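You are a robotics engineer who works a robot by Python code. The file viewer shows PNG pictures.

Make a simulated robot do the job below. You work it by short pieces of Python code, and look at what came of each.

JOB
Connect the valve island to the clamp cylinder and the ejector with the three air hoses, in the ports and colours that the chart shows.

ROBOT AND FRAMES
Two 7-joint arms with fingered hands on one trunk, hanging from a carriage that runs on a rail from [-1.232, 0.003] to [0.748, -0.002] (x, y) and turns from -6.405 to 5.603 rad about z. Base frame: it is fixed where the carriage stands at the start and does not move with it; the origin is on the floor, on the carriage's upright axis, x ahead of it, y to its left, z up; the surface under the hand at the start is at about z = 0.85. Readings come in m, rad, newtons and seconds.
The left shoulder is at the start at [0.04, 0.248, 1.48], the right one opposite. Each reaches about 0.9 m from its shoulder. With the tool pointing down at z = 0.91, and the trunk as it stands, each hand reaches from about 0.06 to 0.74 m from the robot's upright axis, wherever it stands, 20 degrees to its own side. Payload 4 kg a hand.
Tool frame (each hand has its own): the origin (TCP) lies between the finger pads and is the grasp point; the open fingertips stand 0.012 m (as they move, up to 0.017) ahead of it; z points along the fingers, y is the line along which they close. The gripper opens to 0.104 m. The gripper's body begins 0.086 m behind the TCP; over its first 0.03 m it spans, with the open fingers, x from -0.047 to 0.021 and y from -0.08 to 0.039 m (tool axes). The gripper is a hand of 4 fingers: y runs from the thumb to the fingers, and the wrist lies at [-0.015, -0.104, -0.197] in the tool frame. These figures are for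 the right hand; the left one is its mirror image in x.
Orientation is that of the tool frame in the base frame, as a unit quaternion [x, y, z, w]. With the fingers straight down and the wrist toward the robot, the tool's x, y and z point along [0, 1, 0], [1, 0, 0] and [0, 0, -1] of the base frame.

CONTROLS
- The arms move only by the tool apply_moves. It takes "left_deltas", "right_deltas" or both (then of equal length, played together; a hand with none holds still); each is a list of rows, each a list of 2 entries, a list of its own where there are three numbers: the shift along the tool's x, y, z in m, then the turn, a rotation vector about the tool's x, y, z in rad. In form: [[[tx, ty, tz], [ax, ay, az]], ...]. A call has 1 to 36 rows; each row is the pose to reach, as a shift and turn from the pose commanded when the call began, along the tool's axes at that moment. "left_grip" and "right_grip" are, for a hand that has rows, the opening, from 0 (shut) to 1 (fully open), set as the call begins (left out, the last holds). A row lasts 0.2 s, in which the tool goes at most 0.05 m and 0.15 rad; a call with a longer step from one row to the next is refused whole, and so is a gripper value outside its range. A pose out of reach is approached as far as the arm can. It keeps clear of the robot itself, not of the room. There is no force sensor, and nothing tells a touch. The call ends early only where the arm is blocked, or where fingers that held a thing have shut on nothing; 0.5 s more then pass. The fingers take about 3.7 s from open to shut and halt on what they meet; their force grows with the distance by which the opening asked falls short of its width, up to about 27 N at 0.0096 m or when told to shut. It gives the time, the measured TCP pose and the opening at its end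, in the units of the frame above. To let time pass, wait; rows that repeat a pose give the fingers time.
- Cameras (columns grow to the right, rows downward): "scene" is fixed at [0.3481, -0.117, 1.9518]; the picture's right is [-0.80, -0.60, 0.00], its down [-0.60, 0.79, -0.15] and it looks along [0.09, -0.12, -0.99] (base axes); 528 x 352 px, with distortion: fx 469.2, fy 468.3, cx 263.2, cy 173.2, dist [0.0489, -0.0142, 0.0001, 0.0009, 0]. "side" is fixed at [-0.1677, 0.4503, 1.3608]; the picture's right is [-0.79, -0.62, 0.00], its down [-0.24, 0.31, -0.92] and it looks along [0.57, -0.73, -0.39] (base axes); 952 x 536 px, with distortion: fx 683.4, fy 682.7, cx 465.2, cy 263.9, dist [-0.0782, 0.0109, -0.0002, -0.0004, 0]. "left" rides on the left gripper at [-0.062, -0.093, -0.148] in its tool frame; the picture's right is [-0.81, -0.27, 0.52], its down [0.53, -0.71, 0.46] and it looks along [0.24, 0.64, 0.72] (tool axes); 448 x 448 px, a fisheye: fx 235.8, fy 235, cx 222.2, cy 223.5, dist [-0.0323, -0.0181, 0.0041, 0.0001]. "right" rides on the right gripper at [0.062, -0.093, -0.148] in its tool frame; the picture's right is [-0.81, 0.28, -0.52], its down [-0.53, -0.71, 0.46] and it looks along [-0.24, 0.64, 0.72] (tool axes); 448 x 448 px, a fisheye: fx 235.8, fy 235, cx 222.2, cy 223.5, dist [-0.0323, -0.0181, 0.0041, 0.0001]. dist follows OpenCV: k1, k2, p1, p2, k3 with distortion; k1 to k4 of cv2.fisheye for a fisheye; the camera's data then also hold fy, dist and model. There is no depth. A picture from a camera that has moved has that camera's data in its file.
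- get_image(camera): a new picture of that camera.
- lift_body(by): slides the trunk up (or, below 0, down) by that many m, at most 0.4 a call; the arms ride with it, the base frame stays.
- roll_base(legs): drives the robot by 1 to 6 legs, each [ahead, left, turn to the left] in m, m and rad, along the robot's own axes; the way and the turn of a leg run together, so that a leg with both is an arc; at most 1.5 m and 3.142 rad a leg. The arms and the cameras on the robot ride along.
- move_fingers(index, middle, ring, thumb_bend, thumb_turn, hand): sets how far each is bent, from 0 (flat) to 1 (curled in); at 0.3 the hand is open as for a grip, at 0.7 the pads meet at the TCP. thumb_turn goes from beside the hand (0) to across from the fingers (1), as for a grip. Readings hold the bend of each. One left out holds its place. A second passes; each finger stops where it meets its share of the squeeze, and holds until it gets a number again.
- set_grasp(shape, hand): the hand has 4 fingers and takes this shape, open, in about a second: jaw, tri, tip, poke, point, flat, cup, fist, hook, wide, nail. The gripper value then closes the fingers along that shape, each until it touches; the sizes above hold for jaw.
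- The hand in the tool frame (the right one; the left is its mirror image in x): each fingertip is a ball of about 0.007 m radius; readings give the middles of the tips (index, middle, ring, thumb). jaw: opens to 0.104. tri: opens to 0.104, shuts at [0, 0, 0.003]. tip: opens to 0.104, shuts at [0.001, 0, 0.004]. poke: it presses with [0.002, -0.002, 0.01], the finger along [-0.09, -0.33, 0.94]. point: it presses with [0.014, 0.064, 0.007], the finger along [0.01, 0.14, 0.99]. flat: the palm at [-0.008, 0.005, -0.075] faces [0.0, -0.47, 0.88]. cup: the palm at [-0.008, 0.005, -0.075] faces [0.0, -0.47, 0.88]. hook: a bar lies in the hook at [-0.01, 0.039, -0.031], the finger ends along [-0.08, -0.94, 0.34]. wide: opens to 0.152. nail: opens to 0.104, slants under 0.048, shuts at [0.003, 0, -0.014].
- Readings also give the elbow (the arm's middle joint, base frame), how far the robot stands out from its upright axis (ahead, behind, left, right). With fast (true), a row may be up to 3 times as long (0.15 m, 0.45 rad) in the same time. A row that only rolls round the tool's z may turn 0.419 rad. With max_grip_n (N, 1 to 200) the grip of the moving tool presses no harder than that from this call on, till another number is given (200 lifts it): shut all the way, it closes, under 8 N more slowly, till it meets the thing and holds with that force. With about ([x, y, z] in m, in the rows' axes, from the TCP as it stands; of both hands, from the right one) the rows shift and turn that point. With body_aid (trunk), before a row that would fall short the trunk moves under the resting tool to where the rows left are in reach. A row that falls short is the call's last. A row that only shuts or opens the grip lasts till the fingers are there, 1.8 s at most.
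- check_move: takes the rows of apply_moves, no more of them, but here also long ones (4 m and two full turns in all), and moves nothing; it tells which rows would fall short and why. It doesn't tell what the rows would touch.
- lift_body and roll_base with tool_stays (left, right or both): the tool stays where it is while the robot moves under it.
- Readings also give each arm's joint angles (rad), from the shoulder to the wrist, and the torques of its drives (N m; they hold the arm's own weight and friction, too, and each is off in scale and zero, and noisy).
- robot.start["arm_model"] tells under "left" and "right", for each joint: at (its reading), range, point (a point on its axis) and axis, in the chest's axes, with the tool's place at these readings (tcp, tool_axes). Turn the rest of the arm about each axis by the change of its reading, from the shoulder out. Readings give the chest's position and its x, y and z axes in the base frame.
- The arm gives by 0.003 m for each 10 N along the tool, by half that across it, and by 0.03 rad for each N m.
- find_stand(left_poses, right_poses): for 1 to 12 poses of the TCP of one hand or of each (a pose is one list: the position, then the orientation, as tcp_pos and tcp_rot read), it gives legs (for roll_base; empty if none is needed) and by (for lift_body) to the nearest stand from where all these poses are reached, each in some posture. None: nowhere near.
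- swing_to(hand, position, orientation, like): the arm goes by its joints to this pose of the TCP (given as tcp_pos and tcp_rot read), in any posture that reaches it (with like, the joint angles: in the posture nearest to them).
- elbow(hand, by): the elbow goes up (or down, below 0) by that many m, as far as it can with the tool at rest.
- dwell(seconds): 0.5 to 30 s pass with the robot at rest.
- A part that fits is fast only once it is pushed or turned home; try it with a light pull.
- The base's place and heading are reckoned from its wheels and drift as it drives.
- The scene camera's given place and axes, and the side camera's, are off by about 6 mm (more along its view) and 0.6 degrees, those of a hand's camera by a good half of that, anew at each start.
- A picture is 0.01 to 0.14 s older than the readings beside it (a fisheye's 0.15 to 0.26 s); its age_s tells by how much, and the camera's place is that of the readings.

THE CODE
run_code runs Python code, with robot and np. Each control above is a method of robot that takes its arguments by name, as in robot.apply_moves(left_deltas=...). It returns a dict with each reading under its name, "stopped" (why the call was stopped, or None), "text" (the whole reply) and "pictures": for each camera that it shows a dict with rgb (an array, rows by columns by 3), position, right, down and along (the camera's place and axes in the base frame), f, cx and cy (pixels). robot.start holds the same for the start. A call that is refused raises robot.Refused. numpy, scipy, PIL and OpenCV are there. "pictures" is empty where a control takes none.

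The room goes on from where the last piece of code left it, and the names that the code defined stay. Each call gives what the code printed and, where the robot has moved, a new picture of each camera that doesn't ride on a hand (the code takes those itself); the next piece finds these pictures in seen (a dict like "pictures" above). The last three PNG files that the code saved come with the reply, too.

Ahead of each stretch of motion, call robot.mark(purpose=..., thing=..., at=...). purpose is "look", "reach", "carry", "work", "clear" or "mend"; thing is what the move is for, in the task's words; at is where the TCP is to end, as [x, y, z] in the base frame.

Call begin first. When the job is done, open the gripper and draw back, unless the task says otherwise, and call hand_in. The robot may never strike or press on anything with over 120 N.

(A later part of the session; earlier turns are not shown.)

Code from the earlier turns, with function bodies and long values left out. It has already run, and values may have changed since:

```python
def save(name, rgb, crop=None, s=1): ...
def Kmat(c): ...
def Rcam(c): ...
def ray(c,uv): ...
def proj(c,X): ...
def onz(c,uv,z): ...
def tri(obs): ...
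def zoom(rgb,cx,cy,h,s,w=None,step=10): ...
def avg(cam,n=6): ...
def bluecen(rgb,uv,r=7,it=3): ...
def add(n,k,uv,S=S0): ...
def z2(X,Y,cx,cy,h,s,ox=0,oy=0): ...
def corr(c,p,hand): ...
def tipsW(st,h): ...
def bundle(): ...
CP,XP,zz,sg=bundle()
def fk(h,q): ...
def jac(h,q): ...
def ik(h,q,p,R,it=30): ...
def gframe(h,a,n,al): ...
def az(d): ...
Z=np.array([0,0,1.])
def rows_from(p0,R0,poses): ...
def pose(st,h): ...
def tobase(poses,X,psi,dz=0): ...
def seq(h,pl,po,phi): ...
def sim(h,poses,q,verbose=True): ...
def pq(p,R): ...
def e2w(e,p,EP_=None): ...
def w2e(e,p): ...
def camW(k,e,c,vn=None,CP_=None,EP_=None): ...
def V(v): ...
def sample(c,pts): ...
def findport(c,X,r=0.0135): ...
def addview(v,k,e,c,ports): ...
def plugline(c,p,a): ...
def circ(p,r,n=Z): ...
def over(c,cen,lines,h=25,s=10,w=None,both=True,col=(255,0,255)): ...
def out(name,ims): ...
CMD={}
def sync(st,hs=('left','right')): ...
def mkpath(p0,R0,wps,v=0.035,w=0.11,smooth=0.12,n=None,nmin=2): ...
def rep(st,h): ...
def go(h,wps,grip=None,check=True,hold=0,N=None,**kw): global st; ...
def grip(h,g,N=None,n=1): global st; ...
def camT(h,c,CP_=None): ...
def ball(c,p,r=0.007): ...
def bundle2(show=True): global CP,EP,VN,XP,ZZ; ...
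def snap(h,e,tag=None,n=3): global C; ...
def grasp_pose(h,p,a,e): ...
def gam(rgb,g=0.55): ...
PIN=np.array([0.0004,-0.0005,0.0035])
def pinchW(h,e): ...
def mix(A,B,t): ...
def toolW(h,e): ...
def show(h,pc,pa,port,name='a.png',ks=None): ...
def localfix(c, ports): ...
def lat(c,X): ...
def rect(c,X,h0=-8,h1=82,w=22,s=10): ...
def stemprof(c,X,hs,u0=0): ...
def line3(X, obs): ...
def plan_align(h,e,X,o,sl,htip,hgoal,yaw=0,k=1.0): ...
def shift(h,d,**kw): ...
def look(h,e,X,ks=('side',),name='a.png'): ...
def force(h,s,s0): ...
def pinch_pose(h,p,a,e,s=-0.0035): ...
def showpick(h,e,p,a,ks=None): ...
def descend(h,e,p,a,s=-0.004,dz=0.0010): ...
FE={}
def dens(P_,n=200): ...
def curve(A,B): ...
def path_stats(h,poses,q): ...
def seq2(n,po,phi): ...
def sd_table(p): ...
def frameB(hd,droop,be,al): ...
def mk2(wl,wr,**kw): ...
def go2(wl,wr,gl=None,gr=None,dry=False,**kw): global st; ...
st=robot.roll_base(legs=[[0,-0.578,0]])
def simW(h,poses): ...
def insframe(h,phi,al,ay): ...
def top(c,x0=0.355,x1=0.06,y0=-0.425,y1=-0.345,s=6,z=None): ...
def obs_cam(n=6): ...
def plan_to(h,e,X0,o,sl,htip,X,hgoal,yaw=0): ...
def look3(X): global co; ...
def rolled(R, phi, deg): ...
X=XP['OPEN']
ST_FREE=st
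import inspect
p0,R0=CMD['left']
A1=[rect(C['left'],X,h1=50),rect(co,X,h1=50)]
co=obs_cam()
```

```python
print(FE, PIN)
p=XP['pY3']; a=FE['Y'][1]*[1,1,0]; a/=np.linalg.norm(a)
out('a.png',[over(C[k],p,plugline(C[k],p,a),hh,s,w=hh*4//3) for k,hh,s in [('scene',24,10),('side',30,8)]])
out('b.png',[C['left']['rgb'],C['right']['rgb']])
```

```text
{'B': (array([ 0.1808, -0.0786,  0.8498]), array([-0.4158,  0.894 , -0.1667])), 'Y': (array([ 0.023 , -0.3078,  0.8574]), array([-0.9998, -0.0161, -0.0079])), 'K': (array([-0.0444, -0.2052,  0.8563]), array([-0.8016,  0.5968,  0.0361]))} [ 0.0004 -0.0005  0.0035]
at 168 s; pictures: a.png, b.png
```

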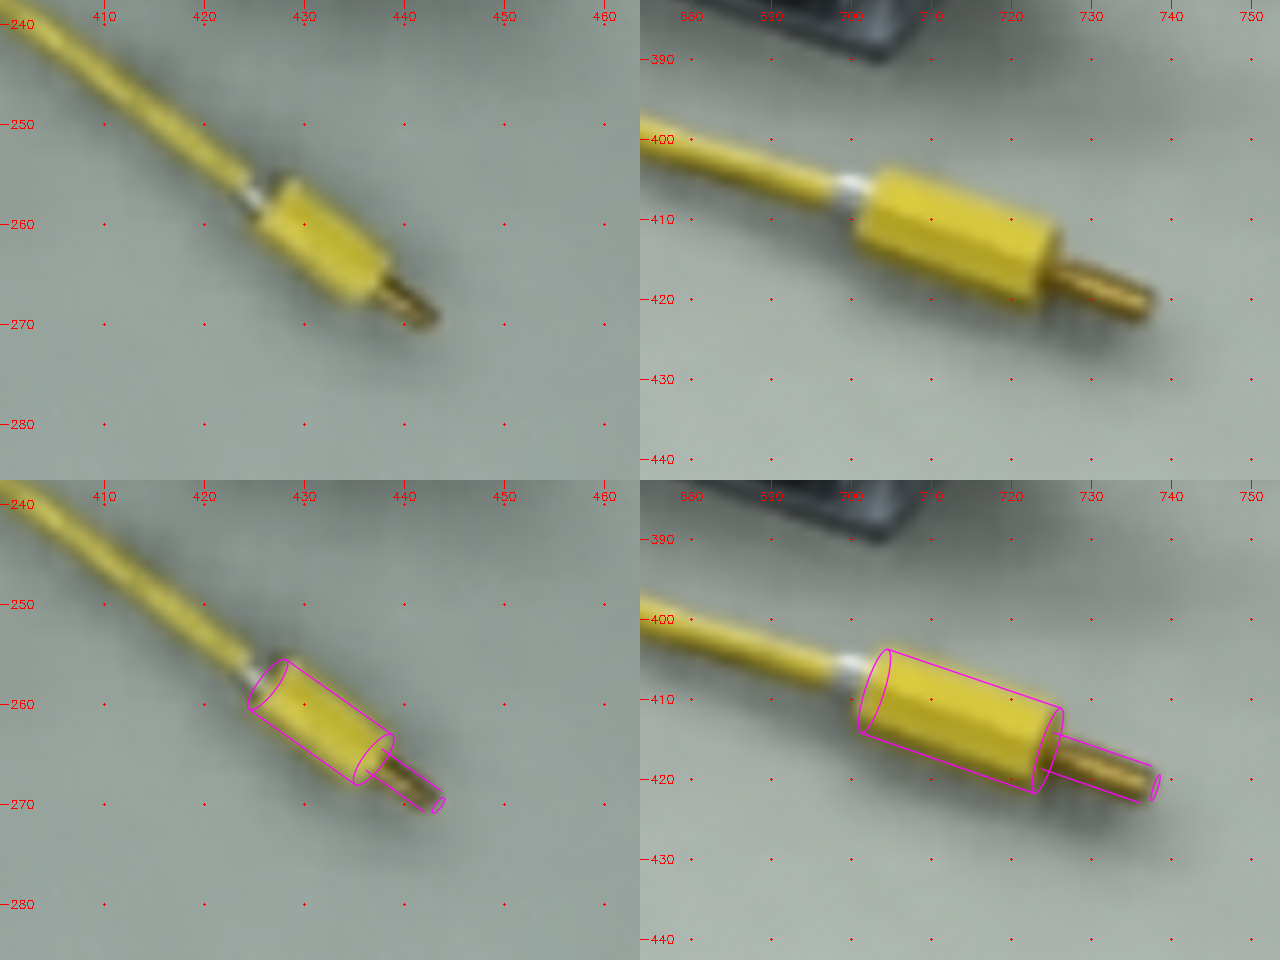

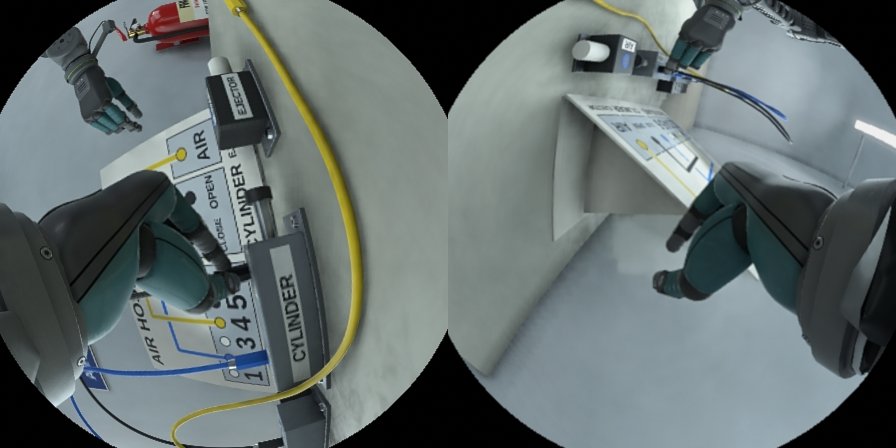

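```python
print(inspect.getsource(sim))
pg,Rg=pinch_pose('left',p,a,2,s=-0.005); p0,R0=CMD['left']
print(pg,Rg)
wps=[(p0+0.04*az(124)+0.02*Z,R0),(np.array([0.13,-0.31,0.965]),mix(R0,Rg,.5)),(pg+0.045*Z-0.012*a,Rg),(pg+0.021*Z-0.004*a,Rg)]
ps=mkpath(p0,R0,wps)
print(len(ps), robot.check_move(left_deltas=rows_from(p0,R0,ps))['text'])
camL=np.array([-0.062,-0.093,-0.148]); wr=np.array([0.015,-0.104,-0.197])
for q,R in ps: print(np.round(q,3),'cam',np.round(q+R@camL,3),'wrist',np.round(q+R@wr,3))
XA=XP['AIR']; tipT=np.array([-0.033,-0.001,0.0215])
for phi in (100,110,120):
    Ri,a1=insframe('left',phi,24,0.0); ph=w2e(2,XA)+0.016*Z-Ri@tipT
    ps2=mkpath(pg,Rg,[(pg+0.04*Z,Rg),(np.array([0.07,-0.35,0.98]),mix(Rg,Ri,.6)),(ph+0.02*Z,Ri),(ph-0.04*Z,Ri)])
    r=simW('left',ps+[(pg,Rg)]+ps2); print(phi); print(np.round(np.array(r)[[len(ps),len(ps)+6,len(ps)+12,-1]],2) if not isinstance(r,tuple) else [np.round(np.array(x)[[len(ps),len(ps)+6,len(ps)+12,-1]],3) for x in r])
print([j['range'] for j in robot.start['arm_model']['left']['joints']] if 'joints' in robot.start['arm_model']['left'] else robot.start['arm_model']['left'])
```

```text
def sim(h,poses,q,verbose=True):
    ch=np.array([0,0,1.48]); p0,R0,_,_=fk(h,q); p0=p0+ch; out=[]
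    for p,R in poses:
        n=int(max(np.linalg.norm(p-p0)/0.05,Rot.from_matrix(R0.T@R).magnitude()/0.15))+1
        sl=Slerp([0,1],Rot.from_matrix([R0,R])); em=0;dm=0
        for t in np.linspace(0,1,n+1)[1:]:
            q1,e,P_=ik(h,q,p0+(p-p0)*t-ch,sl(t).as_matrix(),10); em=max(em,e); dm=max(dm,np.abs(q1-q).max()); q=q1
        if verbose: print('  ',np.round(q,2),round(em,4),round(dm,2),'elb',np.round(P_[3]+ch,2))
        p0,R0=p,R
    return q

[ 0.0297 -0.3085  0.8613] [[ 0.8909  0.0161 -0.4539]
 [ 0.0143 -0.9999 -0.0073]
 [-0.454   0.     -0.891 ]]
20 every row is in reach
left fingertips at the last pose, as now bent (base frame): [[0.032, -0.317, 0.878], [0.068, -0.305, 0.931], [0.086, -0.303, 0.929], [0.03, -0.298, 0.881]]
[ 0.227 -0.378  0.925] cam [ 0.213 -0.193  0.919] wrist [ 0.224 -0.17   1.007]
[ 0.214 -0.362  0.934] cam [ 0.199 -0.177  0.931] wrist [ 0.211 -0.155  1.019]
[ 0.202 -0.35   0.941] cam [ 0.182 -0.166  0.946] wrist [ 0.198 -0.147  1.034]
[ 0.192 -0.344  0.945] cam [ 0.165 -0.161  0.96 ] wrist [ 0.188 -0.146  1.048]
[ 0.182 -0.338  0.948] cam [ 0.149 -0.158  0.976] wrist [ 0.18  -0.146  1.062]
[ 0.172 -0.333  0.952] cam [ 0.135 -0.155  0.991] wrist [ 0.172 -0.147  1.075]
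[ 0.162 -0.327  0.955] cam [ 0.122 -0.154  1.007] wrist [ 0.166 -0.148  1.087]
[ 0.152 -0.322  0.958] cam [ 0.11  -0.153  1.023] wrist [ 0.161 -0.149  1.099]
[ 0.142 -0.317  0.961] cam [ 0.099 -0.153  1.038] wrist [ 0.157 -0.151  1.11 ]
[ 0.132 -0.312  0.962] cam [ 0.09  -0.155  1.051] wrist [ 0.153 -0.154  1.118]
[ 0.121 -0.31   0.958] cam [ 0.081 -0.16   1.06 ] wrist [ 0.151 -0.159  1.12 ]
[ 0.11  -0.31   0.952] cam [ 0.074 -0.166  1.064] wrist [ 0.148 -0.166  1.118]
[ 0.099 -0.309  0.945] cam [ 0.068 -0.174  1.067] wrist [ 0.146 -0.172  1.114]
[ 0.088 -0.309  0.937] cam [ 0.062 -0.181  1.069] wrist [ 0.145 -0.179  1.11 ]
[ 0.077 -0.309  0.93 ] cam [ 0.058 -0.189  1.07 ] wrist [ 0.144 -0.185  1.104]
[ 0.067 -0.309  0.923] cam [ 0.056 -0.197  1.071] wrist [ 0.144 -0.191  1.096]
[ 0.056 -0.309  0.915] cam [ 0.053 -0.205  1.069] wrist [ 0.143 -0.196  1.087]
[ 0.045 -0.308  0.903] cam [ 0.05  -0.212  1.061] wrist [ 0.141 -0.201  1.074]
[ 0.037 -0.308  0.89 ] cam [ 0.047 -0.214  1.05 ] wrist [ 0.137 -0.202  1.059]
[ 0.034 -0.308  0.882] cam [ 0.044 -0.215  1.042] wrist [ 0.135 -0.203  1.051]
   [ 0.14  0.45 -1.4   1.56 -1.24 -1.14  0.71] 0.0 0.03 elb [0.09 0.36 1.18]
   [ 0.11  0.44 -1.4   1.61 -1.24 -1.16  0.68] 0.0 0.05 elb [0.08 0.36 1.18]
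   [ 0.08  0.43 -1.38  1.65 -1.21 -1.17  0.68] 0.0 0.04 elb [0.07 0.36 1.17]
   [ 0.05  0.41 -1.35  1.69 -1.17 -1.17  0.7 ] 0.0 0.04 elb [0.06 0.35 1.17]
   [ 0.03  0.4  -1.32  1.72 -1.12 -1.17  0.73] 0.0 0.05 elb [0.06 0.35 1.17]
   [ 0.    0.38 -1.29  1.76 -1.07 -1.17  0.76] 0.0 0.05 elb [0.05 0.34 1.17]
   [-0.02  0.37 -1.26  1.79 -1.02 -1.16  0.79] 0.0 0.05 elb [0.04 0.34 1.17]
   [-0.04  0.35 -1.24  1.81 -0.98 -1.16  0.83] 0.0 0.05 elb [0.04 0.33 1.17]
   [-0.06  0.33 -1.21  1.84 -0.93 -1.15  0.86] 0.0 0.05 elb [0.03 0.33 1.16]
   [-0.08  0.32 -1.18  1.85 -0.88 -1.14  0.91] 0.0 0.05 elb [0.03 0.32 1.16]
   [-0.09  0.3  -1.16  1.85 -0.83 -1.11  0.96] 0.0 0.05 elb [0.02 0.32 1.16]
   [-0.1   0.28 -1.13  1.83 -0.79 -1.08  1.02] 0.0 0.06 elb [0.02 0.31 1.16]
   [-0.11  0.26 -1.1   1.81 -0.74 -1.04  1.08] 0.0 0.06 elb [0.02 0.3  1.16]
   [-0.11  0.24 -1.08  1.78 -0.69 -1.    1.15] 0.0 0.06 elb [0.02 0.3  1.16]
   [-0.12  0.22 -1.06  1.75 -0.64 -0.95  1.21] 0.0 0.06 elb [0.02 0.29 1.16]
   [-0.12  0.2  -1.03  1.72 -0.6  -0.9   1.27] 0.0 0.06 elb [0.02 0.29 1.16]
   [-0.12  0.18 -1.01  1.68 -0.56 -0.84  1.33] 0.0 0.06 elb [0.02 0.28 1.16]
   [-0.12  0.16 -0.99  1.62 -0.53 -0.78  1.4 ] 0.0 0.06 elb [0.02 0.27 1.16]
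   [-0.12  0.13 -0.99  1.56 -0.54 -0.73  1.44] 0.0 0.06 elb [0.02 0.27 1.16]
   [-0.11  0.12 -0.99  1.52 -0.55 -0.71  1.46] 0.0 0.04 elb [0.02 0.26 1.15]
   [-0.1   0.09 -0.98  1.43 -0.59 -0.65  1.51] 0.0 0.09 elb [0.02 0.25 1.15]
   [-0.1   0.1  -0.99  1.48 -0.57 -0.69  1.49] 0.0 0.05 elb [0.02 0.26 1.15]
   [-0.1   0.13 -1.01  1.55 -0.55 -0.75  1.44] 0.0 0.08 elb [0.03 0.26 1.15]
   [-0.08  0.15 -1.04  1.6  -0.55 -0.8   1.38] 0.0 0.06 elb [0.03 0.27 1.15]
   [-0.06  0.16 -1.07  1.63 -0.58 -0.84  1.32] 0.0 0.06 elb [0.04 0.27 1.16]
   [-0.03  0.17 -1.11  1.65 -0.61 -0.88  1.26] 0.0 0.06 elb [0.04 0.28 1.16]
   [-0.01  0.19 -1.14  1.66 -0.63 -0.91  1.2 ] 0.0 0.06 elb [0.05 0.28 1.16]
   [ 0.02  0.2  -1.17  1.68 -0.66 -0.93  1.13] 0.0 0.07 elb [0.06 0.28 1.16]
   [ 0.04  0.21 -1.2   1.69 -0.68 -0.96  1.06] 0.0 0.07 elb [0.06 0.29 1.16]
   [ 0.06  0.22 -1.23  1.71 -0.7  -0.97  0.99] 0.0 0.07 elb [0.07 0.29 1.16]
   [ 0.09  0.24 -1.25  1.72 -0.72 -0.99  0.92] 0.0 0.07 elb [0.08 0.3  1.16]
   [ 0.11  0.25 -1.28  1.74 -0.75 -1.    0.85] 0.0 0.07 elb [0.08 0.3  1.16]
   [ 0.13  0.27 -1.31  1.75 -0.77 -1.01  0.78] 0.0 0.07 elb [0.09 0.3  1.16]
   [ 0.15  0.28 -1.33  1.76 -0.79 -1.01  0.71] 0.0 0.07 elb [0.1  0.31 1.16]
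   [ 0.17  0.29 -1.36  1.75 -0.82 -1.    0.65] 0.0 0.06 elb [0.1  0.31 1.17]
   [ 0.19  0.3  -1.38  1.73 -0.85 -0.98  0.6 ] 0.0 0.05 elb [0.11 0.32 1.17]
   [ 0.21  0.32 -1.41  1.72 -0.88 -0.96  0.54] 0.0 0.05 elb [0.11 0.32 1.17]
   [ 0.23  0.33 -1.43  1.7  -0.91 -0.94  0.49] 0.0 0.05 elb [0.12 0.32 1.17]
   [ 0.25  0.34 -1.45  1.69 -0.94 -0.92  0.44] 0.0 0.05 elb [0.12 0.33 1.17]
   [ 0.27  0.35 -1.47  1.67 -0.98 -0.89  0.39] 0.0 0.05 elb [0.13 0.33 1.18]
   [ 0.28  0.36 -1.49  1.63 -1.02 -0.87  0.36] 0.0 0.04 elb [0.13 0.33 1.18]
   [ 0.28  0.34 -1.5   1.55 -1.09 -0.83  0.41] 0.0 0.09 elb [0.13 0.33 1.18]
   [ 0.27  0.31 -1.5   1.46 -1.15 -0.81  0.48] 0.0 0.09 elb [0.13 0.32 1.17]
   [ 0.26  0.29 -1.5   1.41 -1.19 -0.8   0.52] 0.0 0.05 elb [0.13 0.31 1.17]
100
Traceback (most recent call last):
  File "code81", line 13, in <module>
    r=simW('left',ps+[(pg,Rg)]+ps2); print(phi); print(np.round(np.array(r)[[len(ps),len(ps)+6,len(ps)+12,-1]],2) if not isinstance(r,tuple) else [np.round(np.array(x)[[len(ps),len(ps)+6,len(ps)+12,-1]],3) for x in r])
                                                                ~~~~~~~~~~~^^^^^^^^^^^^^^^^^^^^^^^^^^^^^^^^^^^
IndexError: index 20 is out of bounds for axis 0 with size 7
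at 168 s; pictures: scene, side
```

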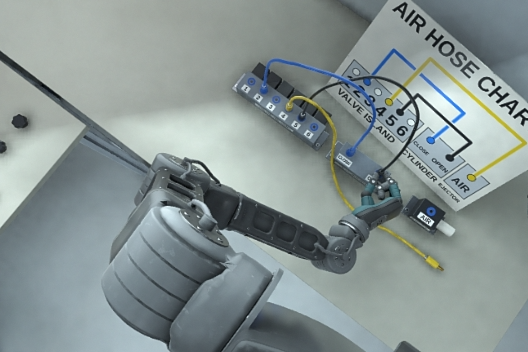

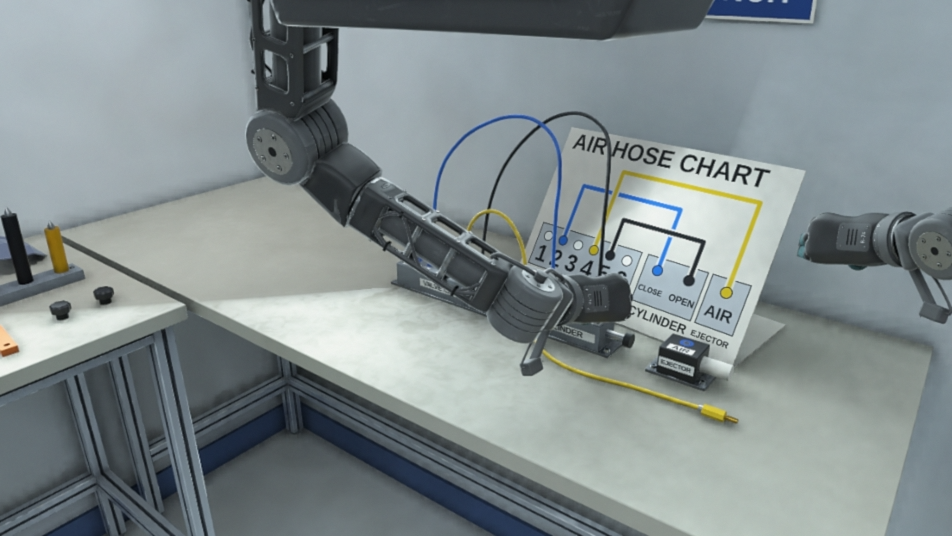

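```python
t=robot.check_move(left_deltas=rows_from(p0,R0,ps+[(pg,Rg)]))['text']; print(t)
assert 'every row is in reach' in t
robot.mark(purpose="clear",thing="black hose plug in OPEN",at=(p0+0.04*az(124)+0.02*Z).tolist())
grip('left',0.21)
look3(X)
```

```text
every row is in reach
left fingertips at the last pose, as now bent (base frame): [[0.027, -0.317, 0.857], [0.064, -0.305, 0.909], [0.082, -0.303, 0.908], [0.026, -0.298, 0.86]]
left t 169.7 stop None tcp [ 0.2344 -0.3864  0.9203] err mm [1.2 0.9 1.4] rot [ 0.001 -0.003  0.001] open 0.0205 bend [0.6, 0.94, 0.95, 0.62, 1.0]
   tips [[-0.0005, 0.0188, 0.0038], [0.0089, -0.0038, -0.0493], [0.0244, -0.0071, -0.0554], [-0.0004, -0.0196, 0.0034]] 
   q [0.157, 0.457, -1.41, 1.536, -1.232, -1.126, 0.728] tau [6.31, -0.45, 2.32, 5.56, -0.86, -0.4, 0.02] chest [0.1583, 0.0003, 1.4807]
    ["left joints allow a turn about the tool's z of: [3.142, -1.396]"]
obs shift [-0.0618 -0.0018] 0.999
at 170 s; pictures: scene, side, a.png
```

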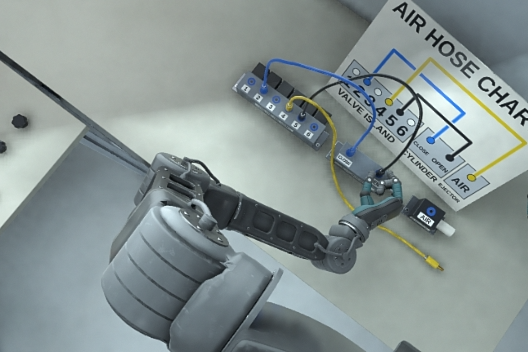

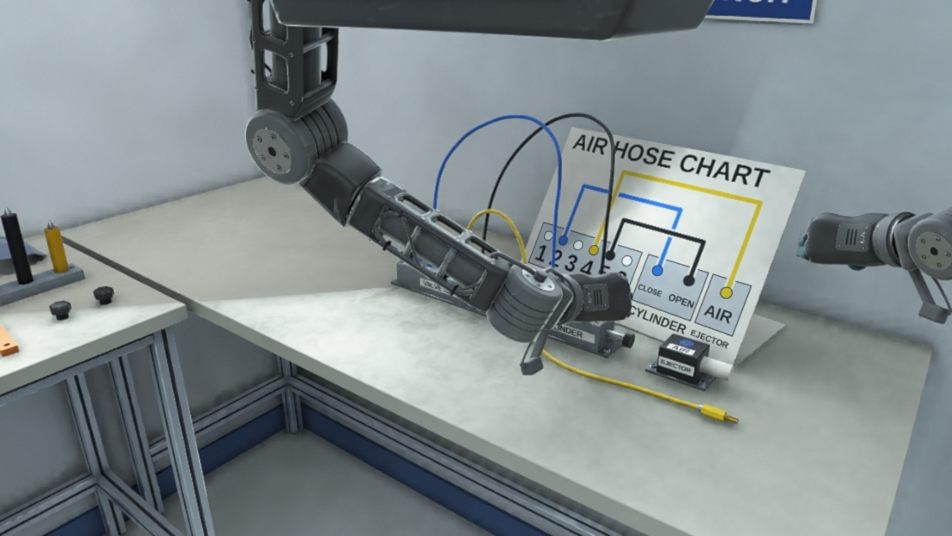

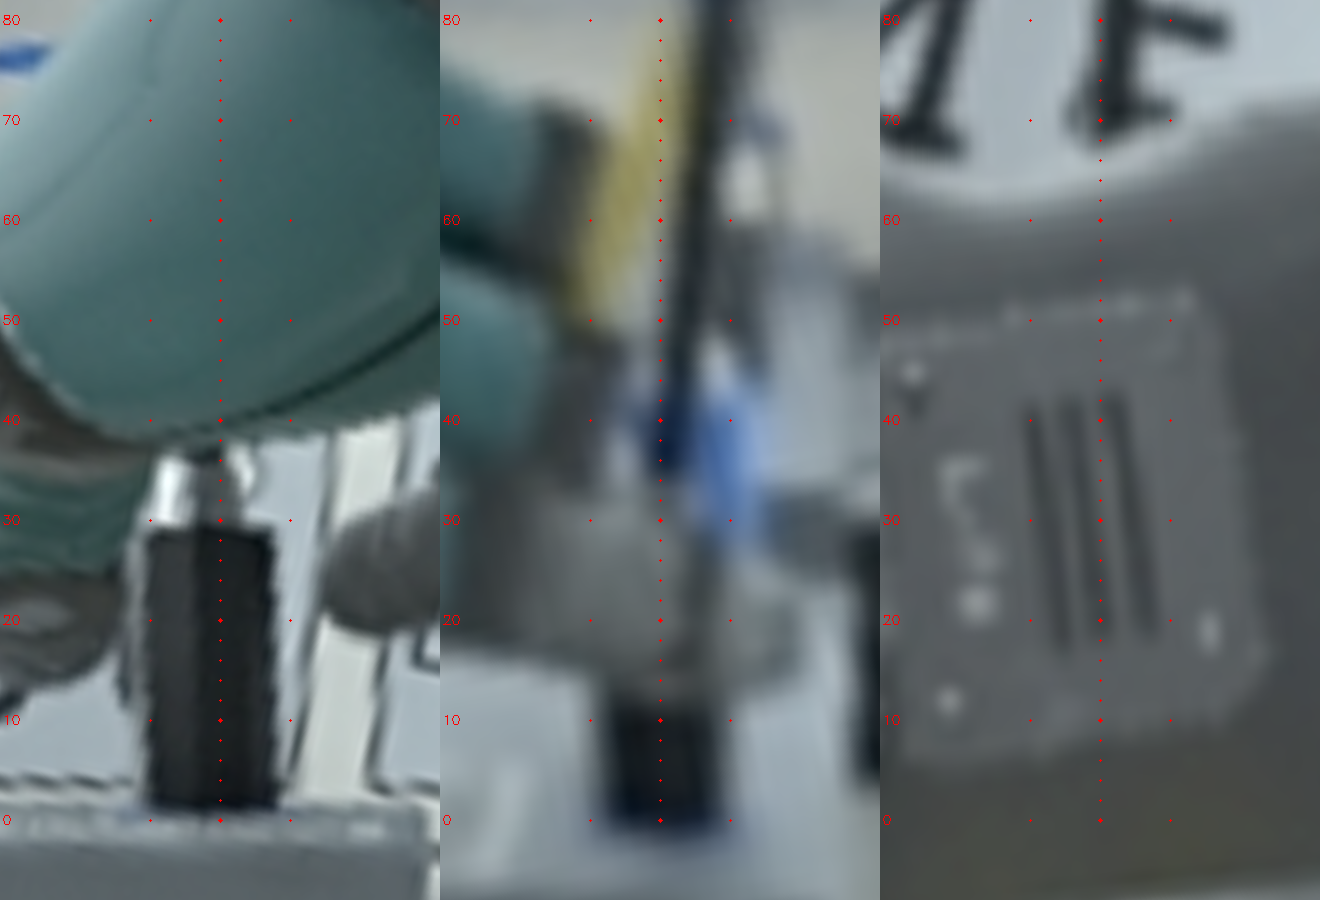

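```python
robot.mark(purpose="reach",thing="free plug of the yellow hose",at=pg.tolist())
go('left',wps)
snap('left',2); showpick('left',2,p,a,[('left',40,6),('side',30,8)])
```

```text
left t 174.2 stop None tcp [ 0.0351 -0.3071  0.882 ] err mm [ 1.4  1.4 -0.3] rot [-0.001  0.001  0.005] open 0.0204 bend [0.6, 0.93, 0.95, 0.62, 1.0]
   tips [[-0.0005, 0.0188, 0.0038], [0.0087, -0.0039, -0.047], [0.0244, -0.0071, -0.0554], [-0.0004, -0.0196, 0.0034]] 
   q [-0.093, 0.136, -1.018, 1.524, -0.552, -0.723, 1.506] tau [4.91, -5.54, 0.22, 7.13, -0.41, 0.49, -0.01] chest [0.1583, 0.0003, 1.4805]
    ["left joints allow a turn about the tool's z of: [5.934, -0.698]"]
tips s,lat,z [[-10.3054  17.9664  21.6625]
 [-10.3652 -20.4348  21.9289]]
at 174 s; pictures: scene, side, a.png
```

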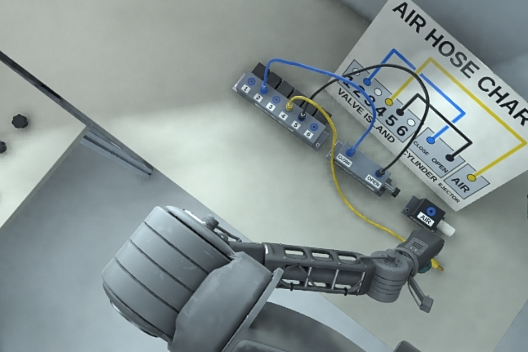

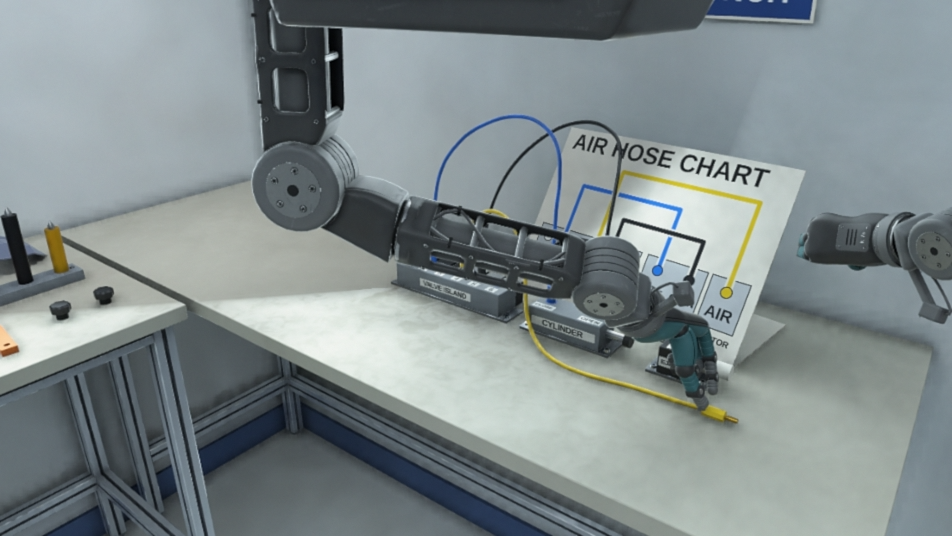

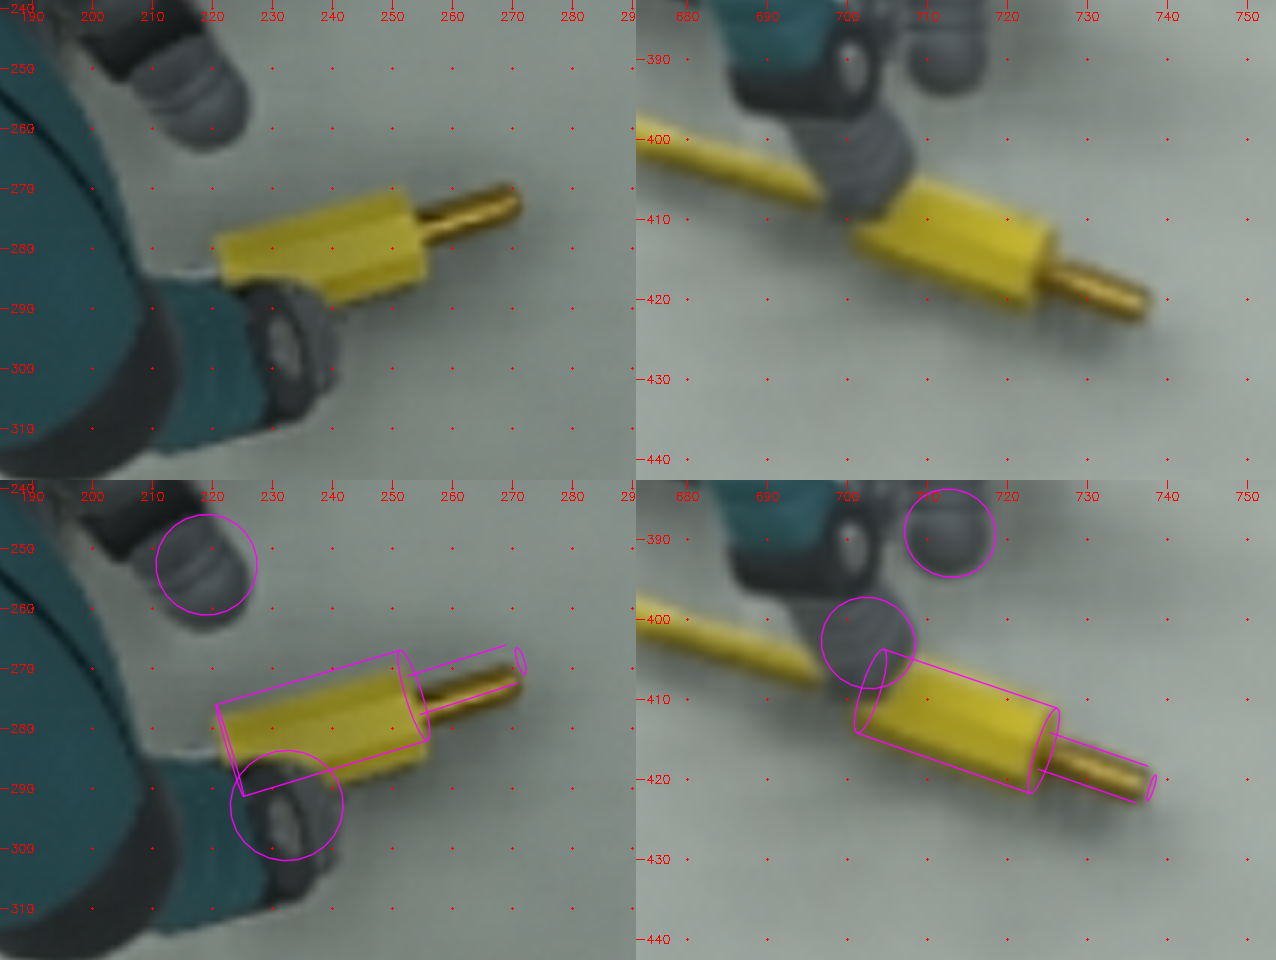

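```python
p2=p+np.array([0,0.0007,0])
descend('left',2,p2,a,s=-0.005,dz=0.0020)
showpick('left',2,p,a,[('left',40,6),('side',30,8)])
```

```text
d [ -5.3147  -0.6199 -19.7957]
left t 176.0 stop None tcp [ 0.0286 -0.3078  0.8628] err mm [0.2 1.3 0.3] rot [-0.004  0.001  0.003] open 0.0205 bend [0.6, 0.93, 0.95, 0.62, 1.0]
   tips [[-0.0005, 0.0188, 0.0038], [0.0087, -0.0039, -0.047], [0.0244, -0.0071, -0.0554], [-0.0004, -0.0196, 0.0034]] 
   q [-0.072, 0.103, -1.028, 1.426, -0.595, -0.677, 1.564] tau [4.92, -5.65, 0.58, 5.2, -0.3, 0.32, -0.11] chest [0.1583, 0.0002, 1.4807]
    ["left joints allow a turn about the tool's z of: [5.934, -0.524]"]
left t 177.3 stop None tcp [ 0.0288 -0.3077  0.8623] err mm [ 0.4  1.4 -0.2] rot [-0.002 -0.001  0.003] open 0.0082 bend [0.67, 0.96, 0.98, 0.66, 1.0]
   tips [[-0.0028, 0.0104, 0.0033], [0.0089, -0.0045, -0.0527], [0.025, -0.007, -0.0595], [-0.0006, -0.0124, 0.003]] 
   q [-0.072, 0.103, -1.028, 1.424, -0.597, -0.677, 1.566] tau [4.28, -4.9, 0.43, 6.22, -0.47, 0.15, -0.07] chest [0.1583, 0.0003, 1.4807]
    ["left joints allow a turn about the tool's z of: [5.934, -0.524]"]
tips s,lat,z [[ -2.1139  10.0711   3.4402]
 [ -4.1304 -12.7349   2.6737]]
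at 177 s; pictures: scene, side, a.png
```

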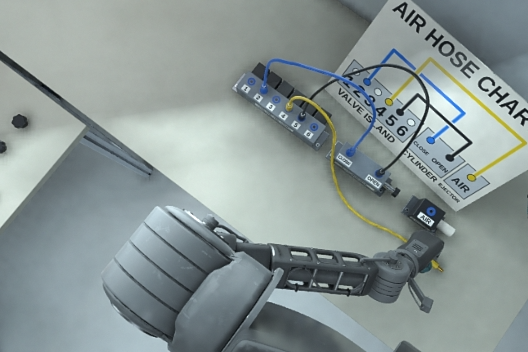

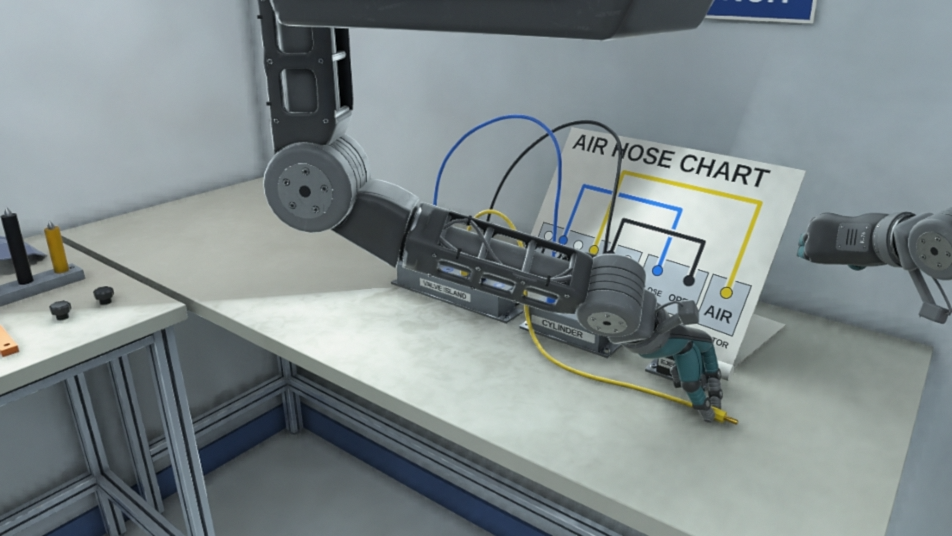

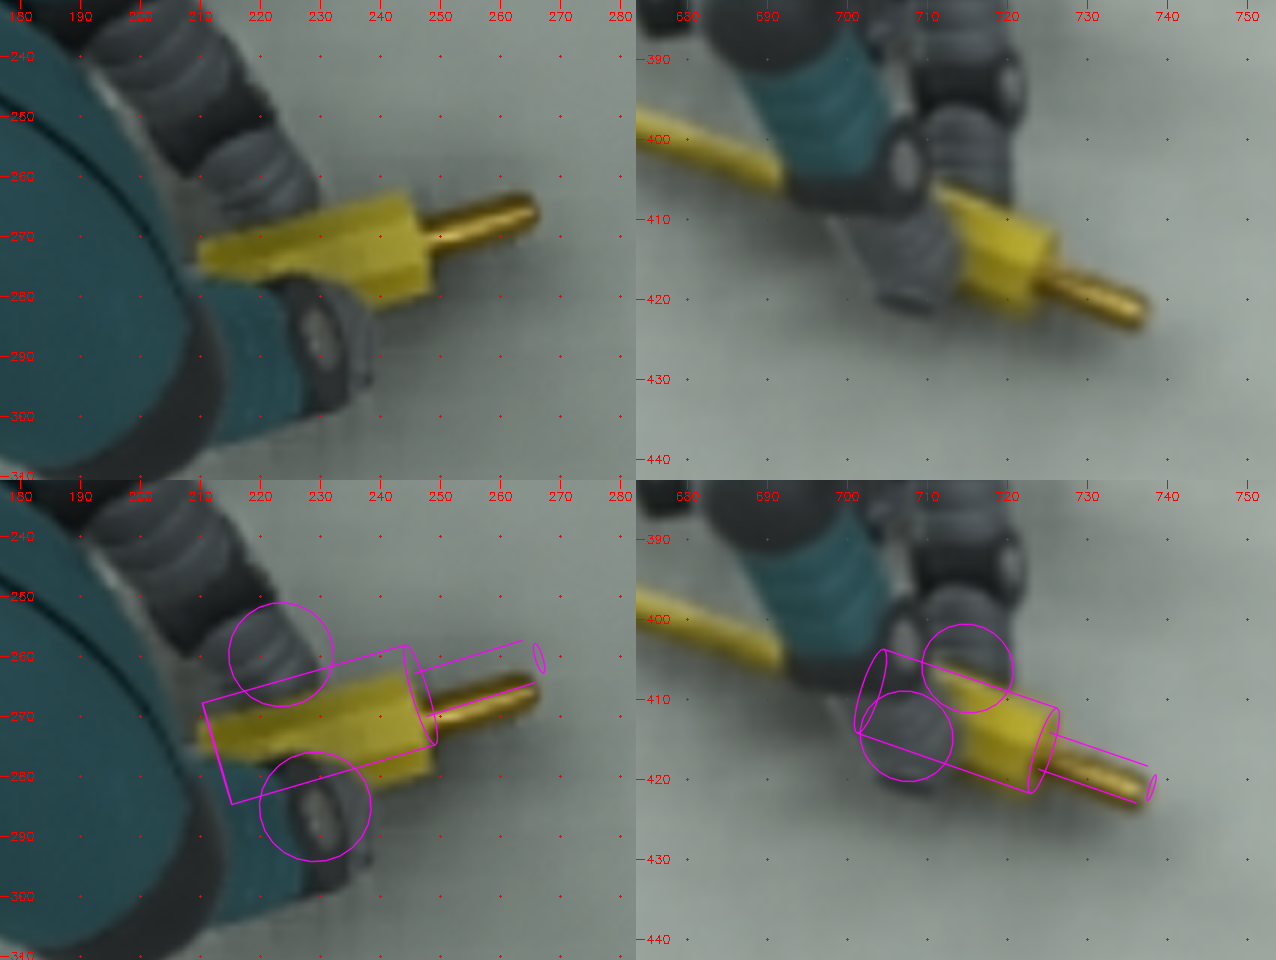

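```python
X=XP['AIR']; phi=113
Ri,a1=insframe('left',phi,24,0.0); ph=w2e(2,X)+0.016*Z-Ri@tipT; p0,R0=CMD['left']
robot.mark(purpose="carry",thing="yellow hose plug to the ejector's AIR port",at=(ph-0.022*Z).tolist())
go('left',[(p0+0.045*Z+[0.004,0,0],R0),(np.array([0.06,-0.335,1.0]),mix(R0,Ri,.5)),(np.array([0.088,-0.378,1.01]),mix(R0,Ri,.92)),(ph+0.02*Z,Ri),(ph,Ri)],v=0.028,w=0.095)
look3(X); out('b.png',[C['left']['rgb'],C['right']['rgb']])
```

```text
left t 182.8 stop None tcp [ 0.0937 -0.3853  0.9507] err mm [0.  1.9 0.3] rot [ 0.002 -0.     0.003] open 0.0001 bend [0.68, 0.93, 0.95, 0.7, 1.0]
   tips [[-0.0014, 0.0048, 0.0038], [0.0091, -0.002, -0.0467], [0.0259, -0.0066, -0.0549], [-0.0001, -0.0069, 0.0041]] 
   q [0.332, 0.218, -1.588, 1.478, -0.99, -1.138, 0.445] tau [8.39, -4.17, 3.97, 6.31, -0.78, -0.21, 0.02] chest [0.1582, 0.0004, 1.4809]
    ["left joints allow a turn about the tool's z of: [2.094, -1.047]"]
obs shift [-0.1563 -0.0475] 0.982
at 184 s; pictures: scene, side, a.png, b.png
```

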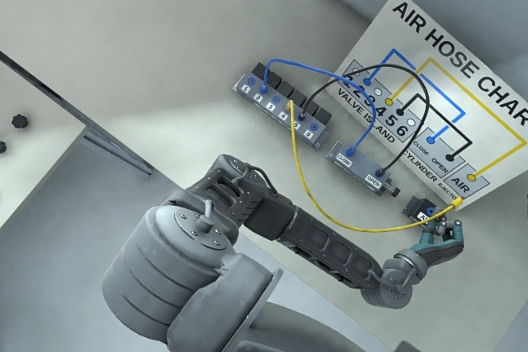

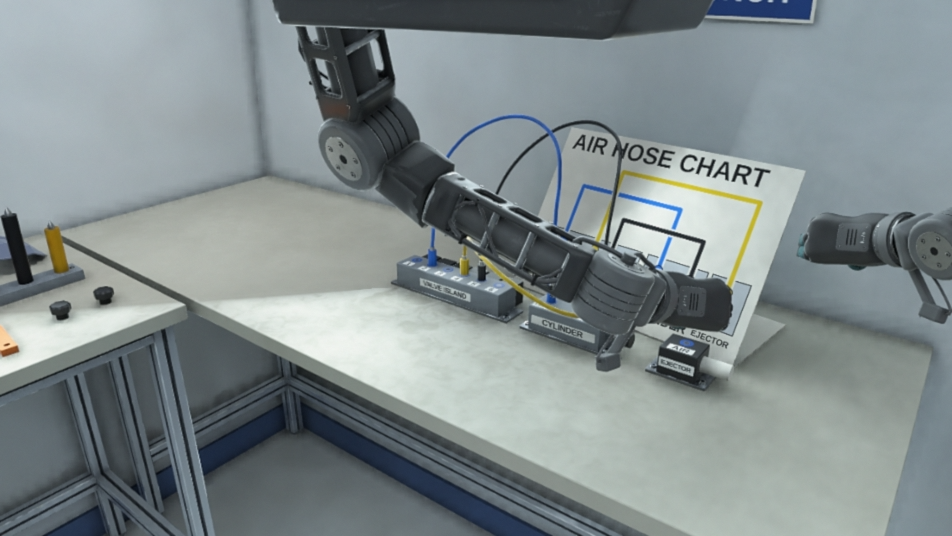

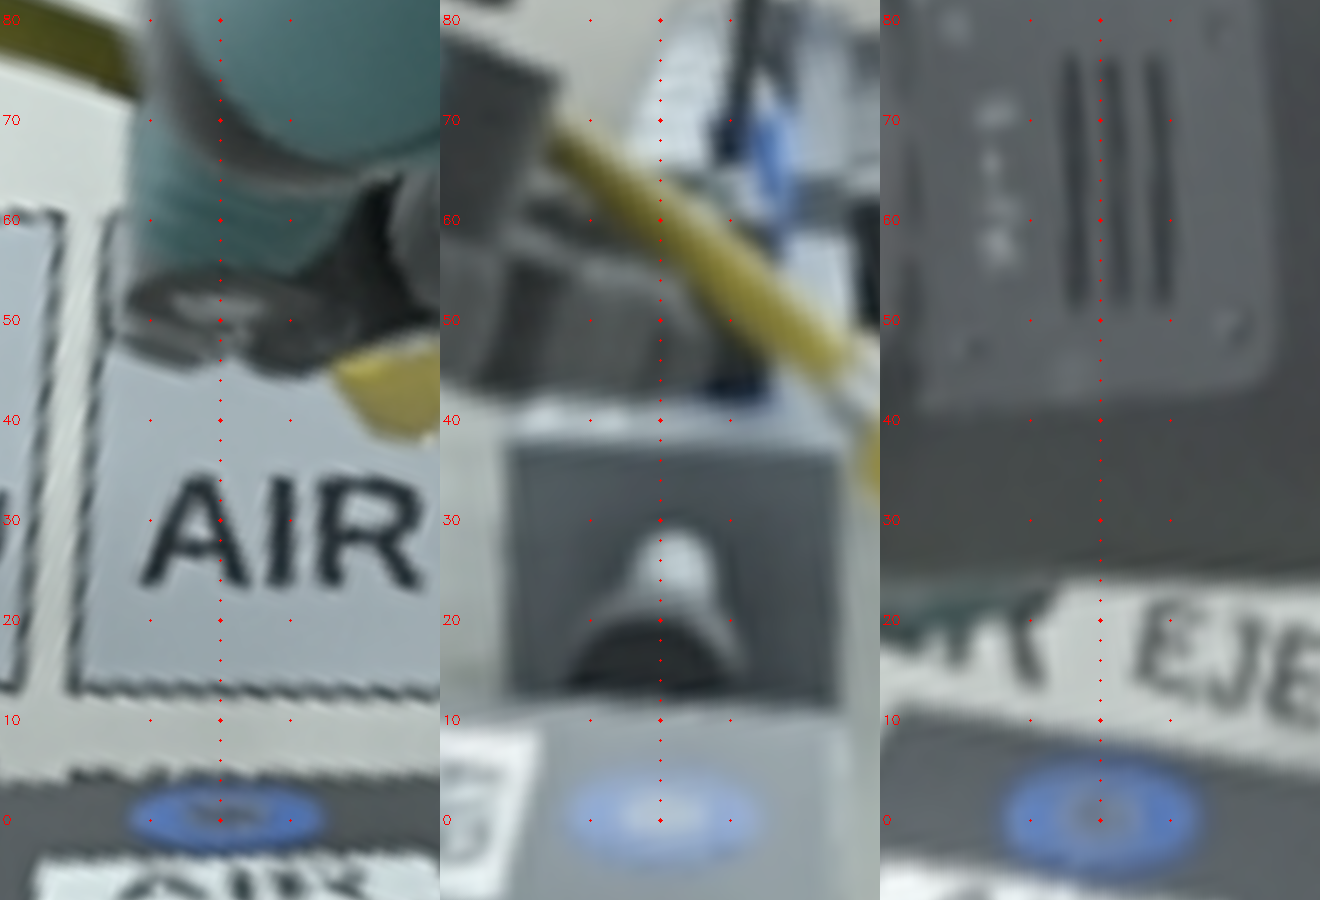

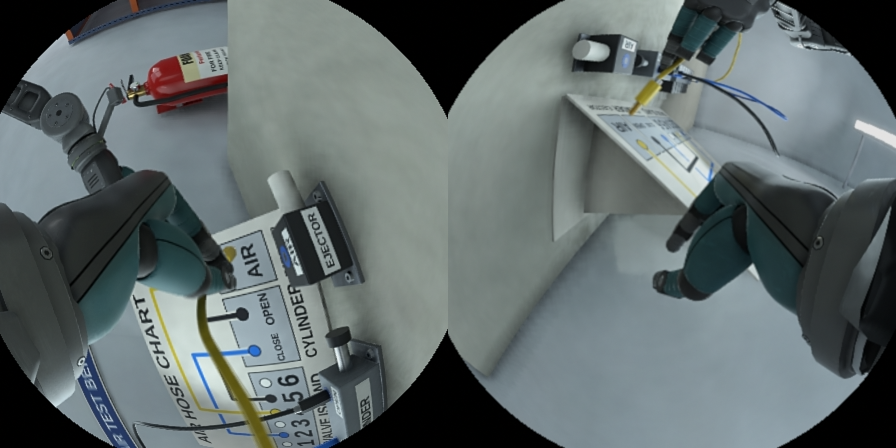

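```python
out('a.png',[zoom(C['scene']['rgb'],430,220,50,8,60)])
out('b.png',[zoom(C['right']['rgb'],225,65,62,7,80)])
out('c.png',[zoom(C['left']['rgb'],210,270,70,6,80)])
```

```text
at 184 s; pictures: a.png, b.png, c.png
```

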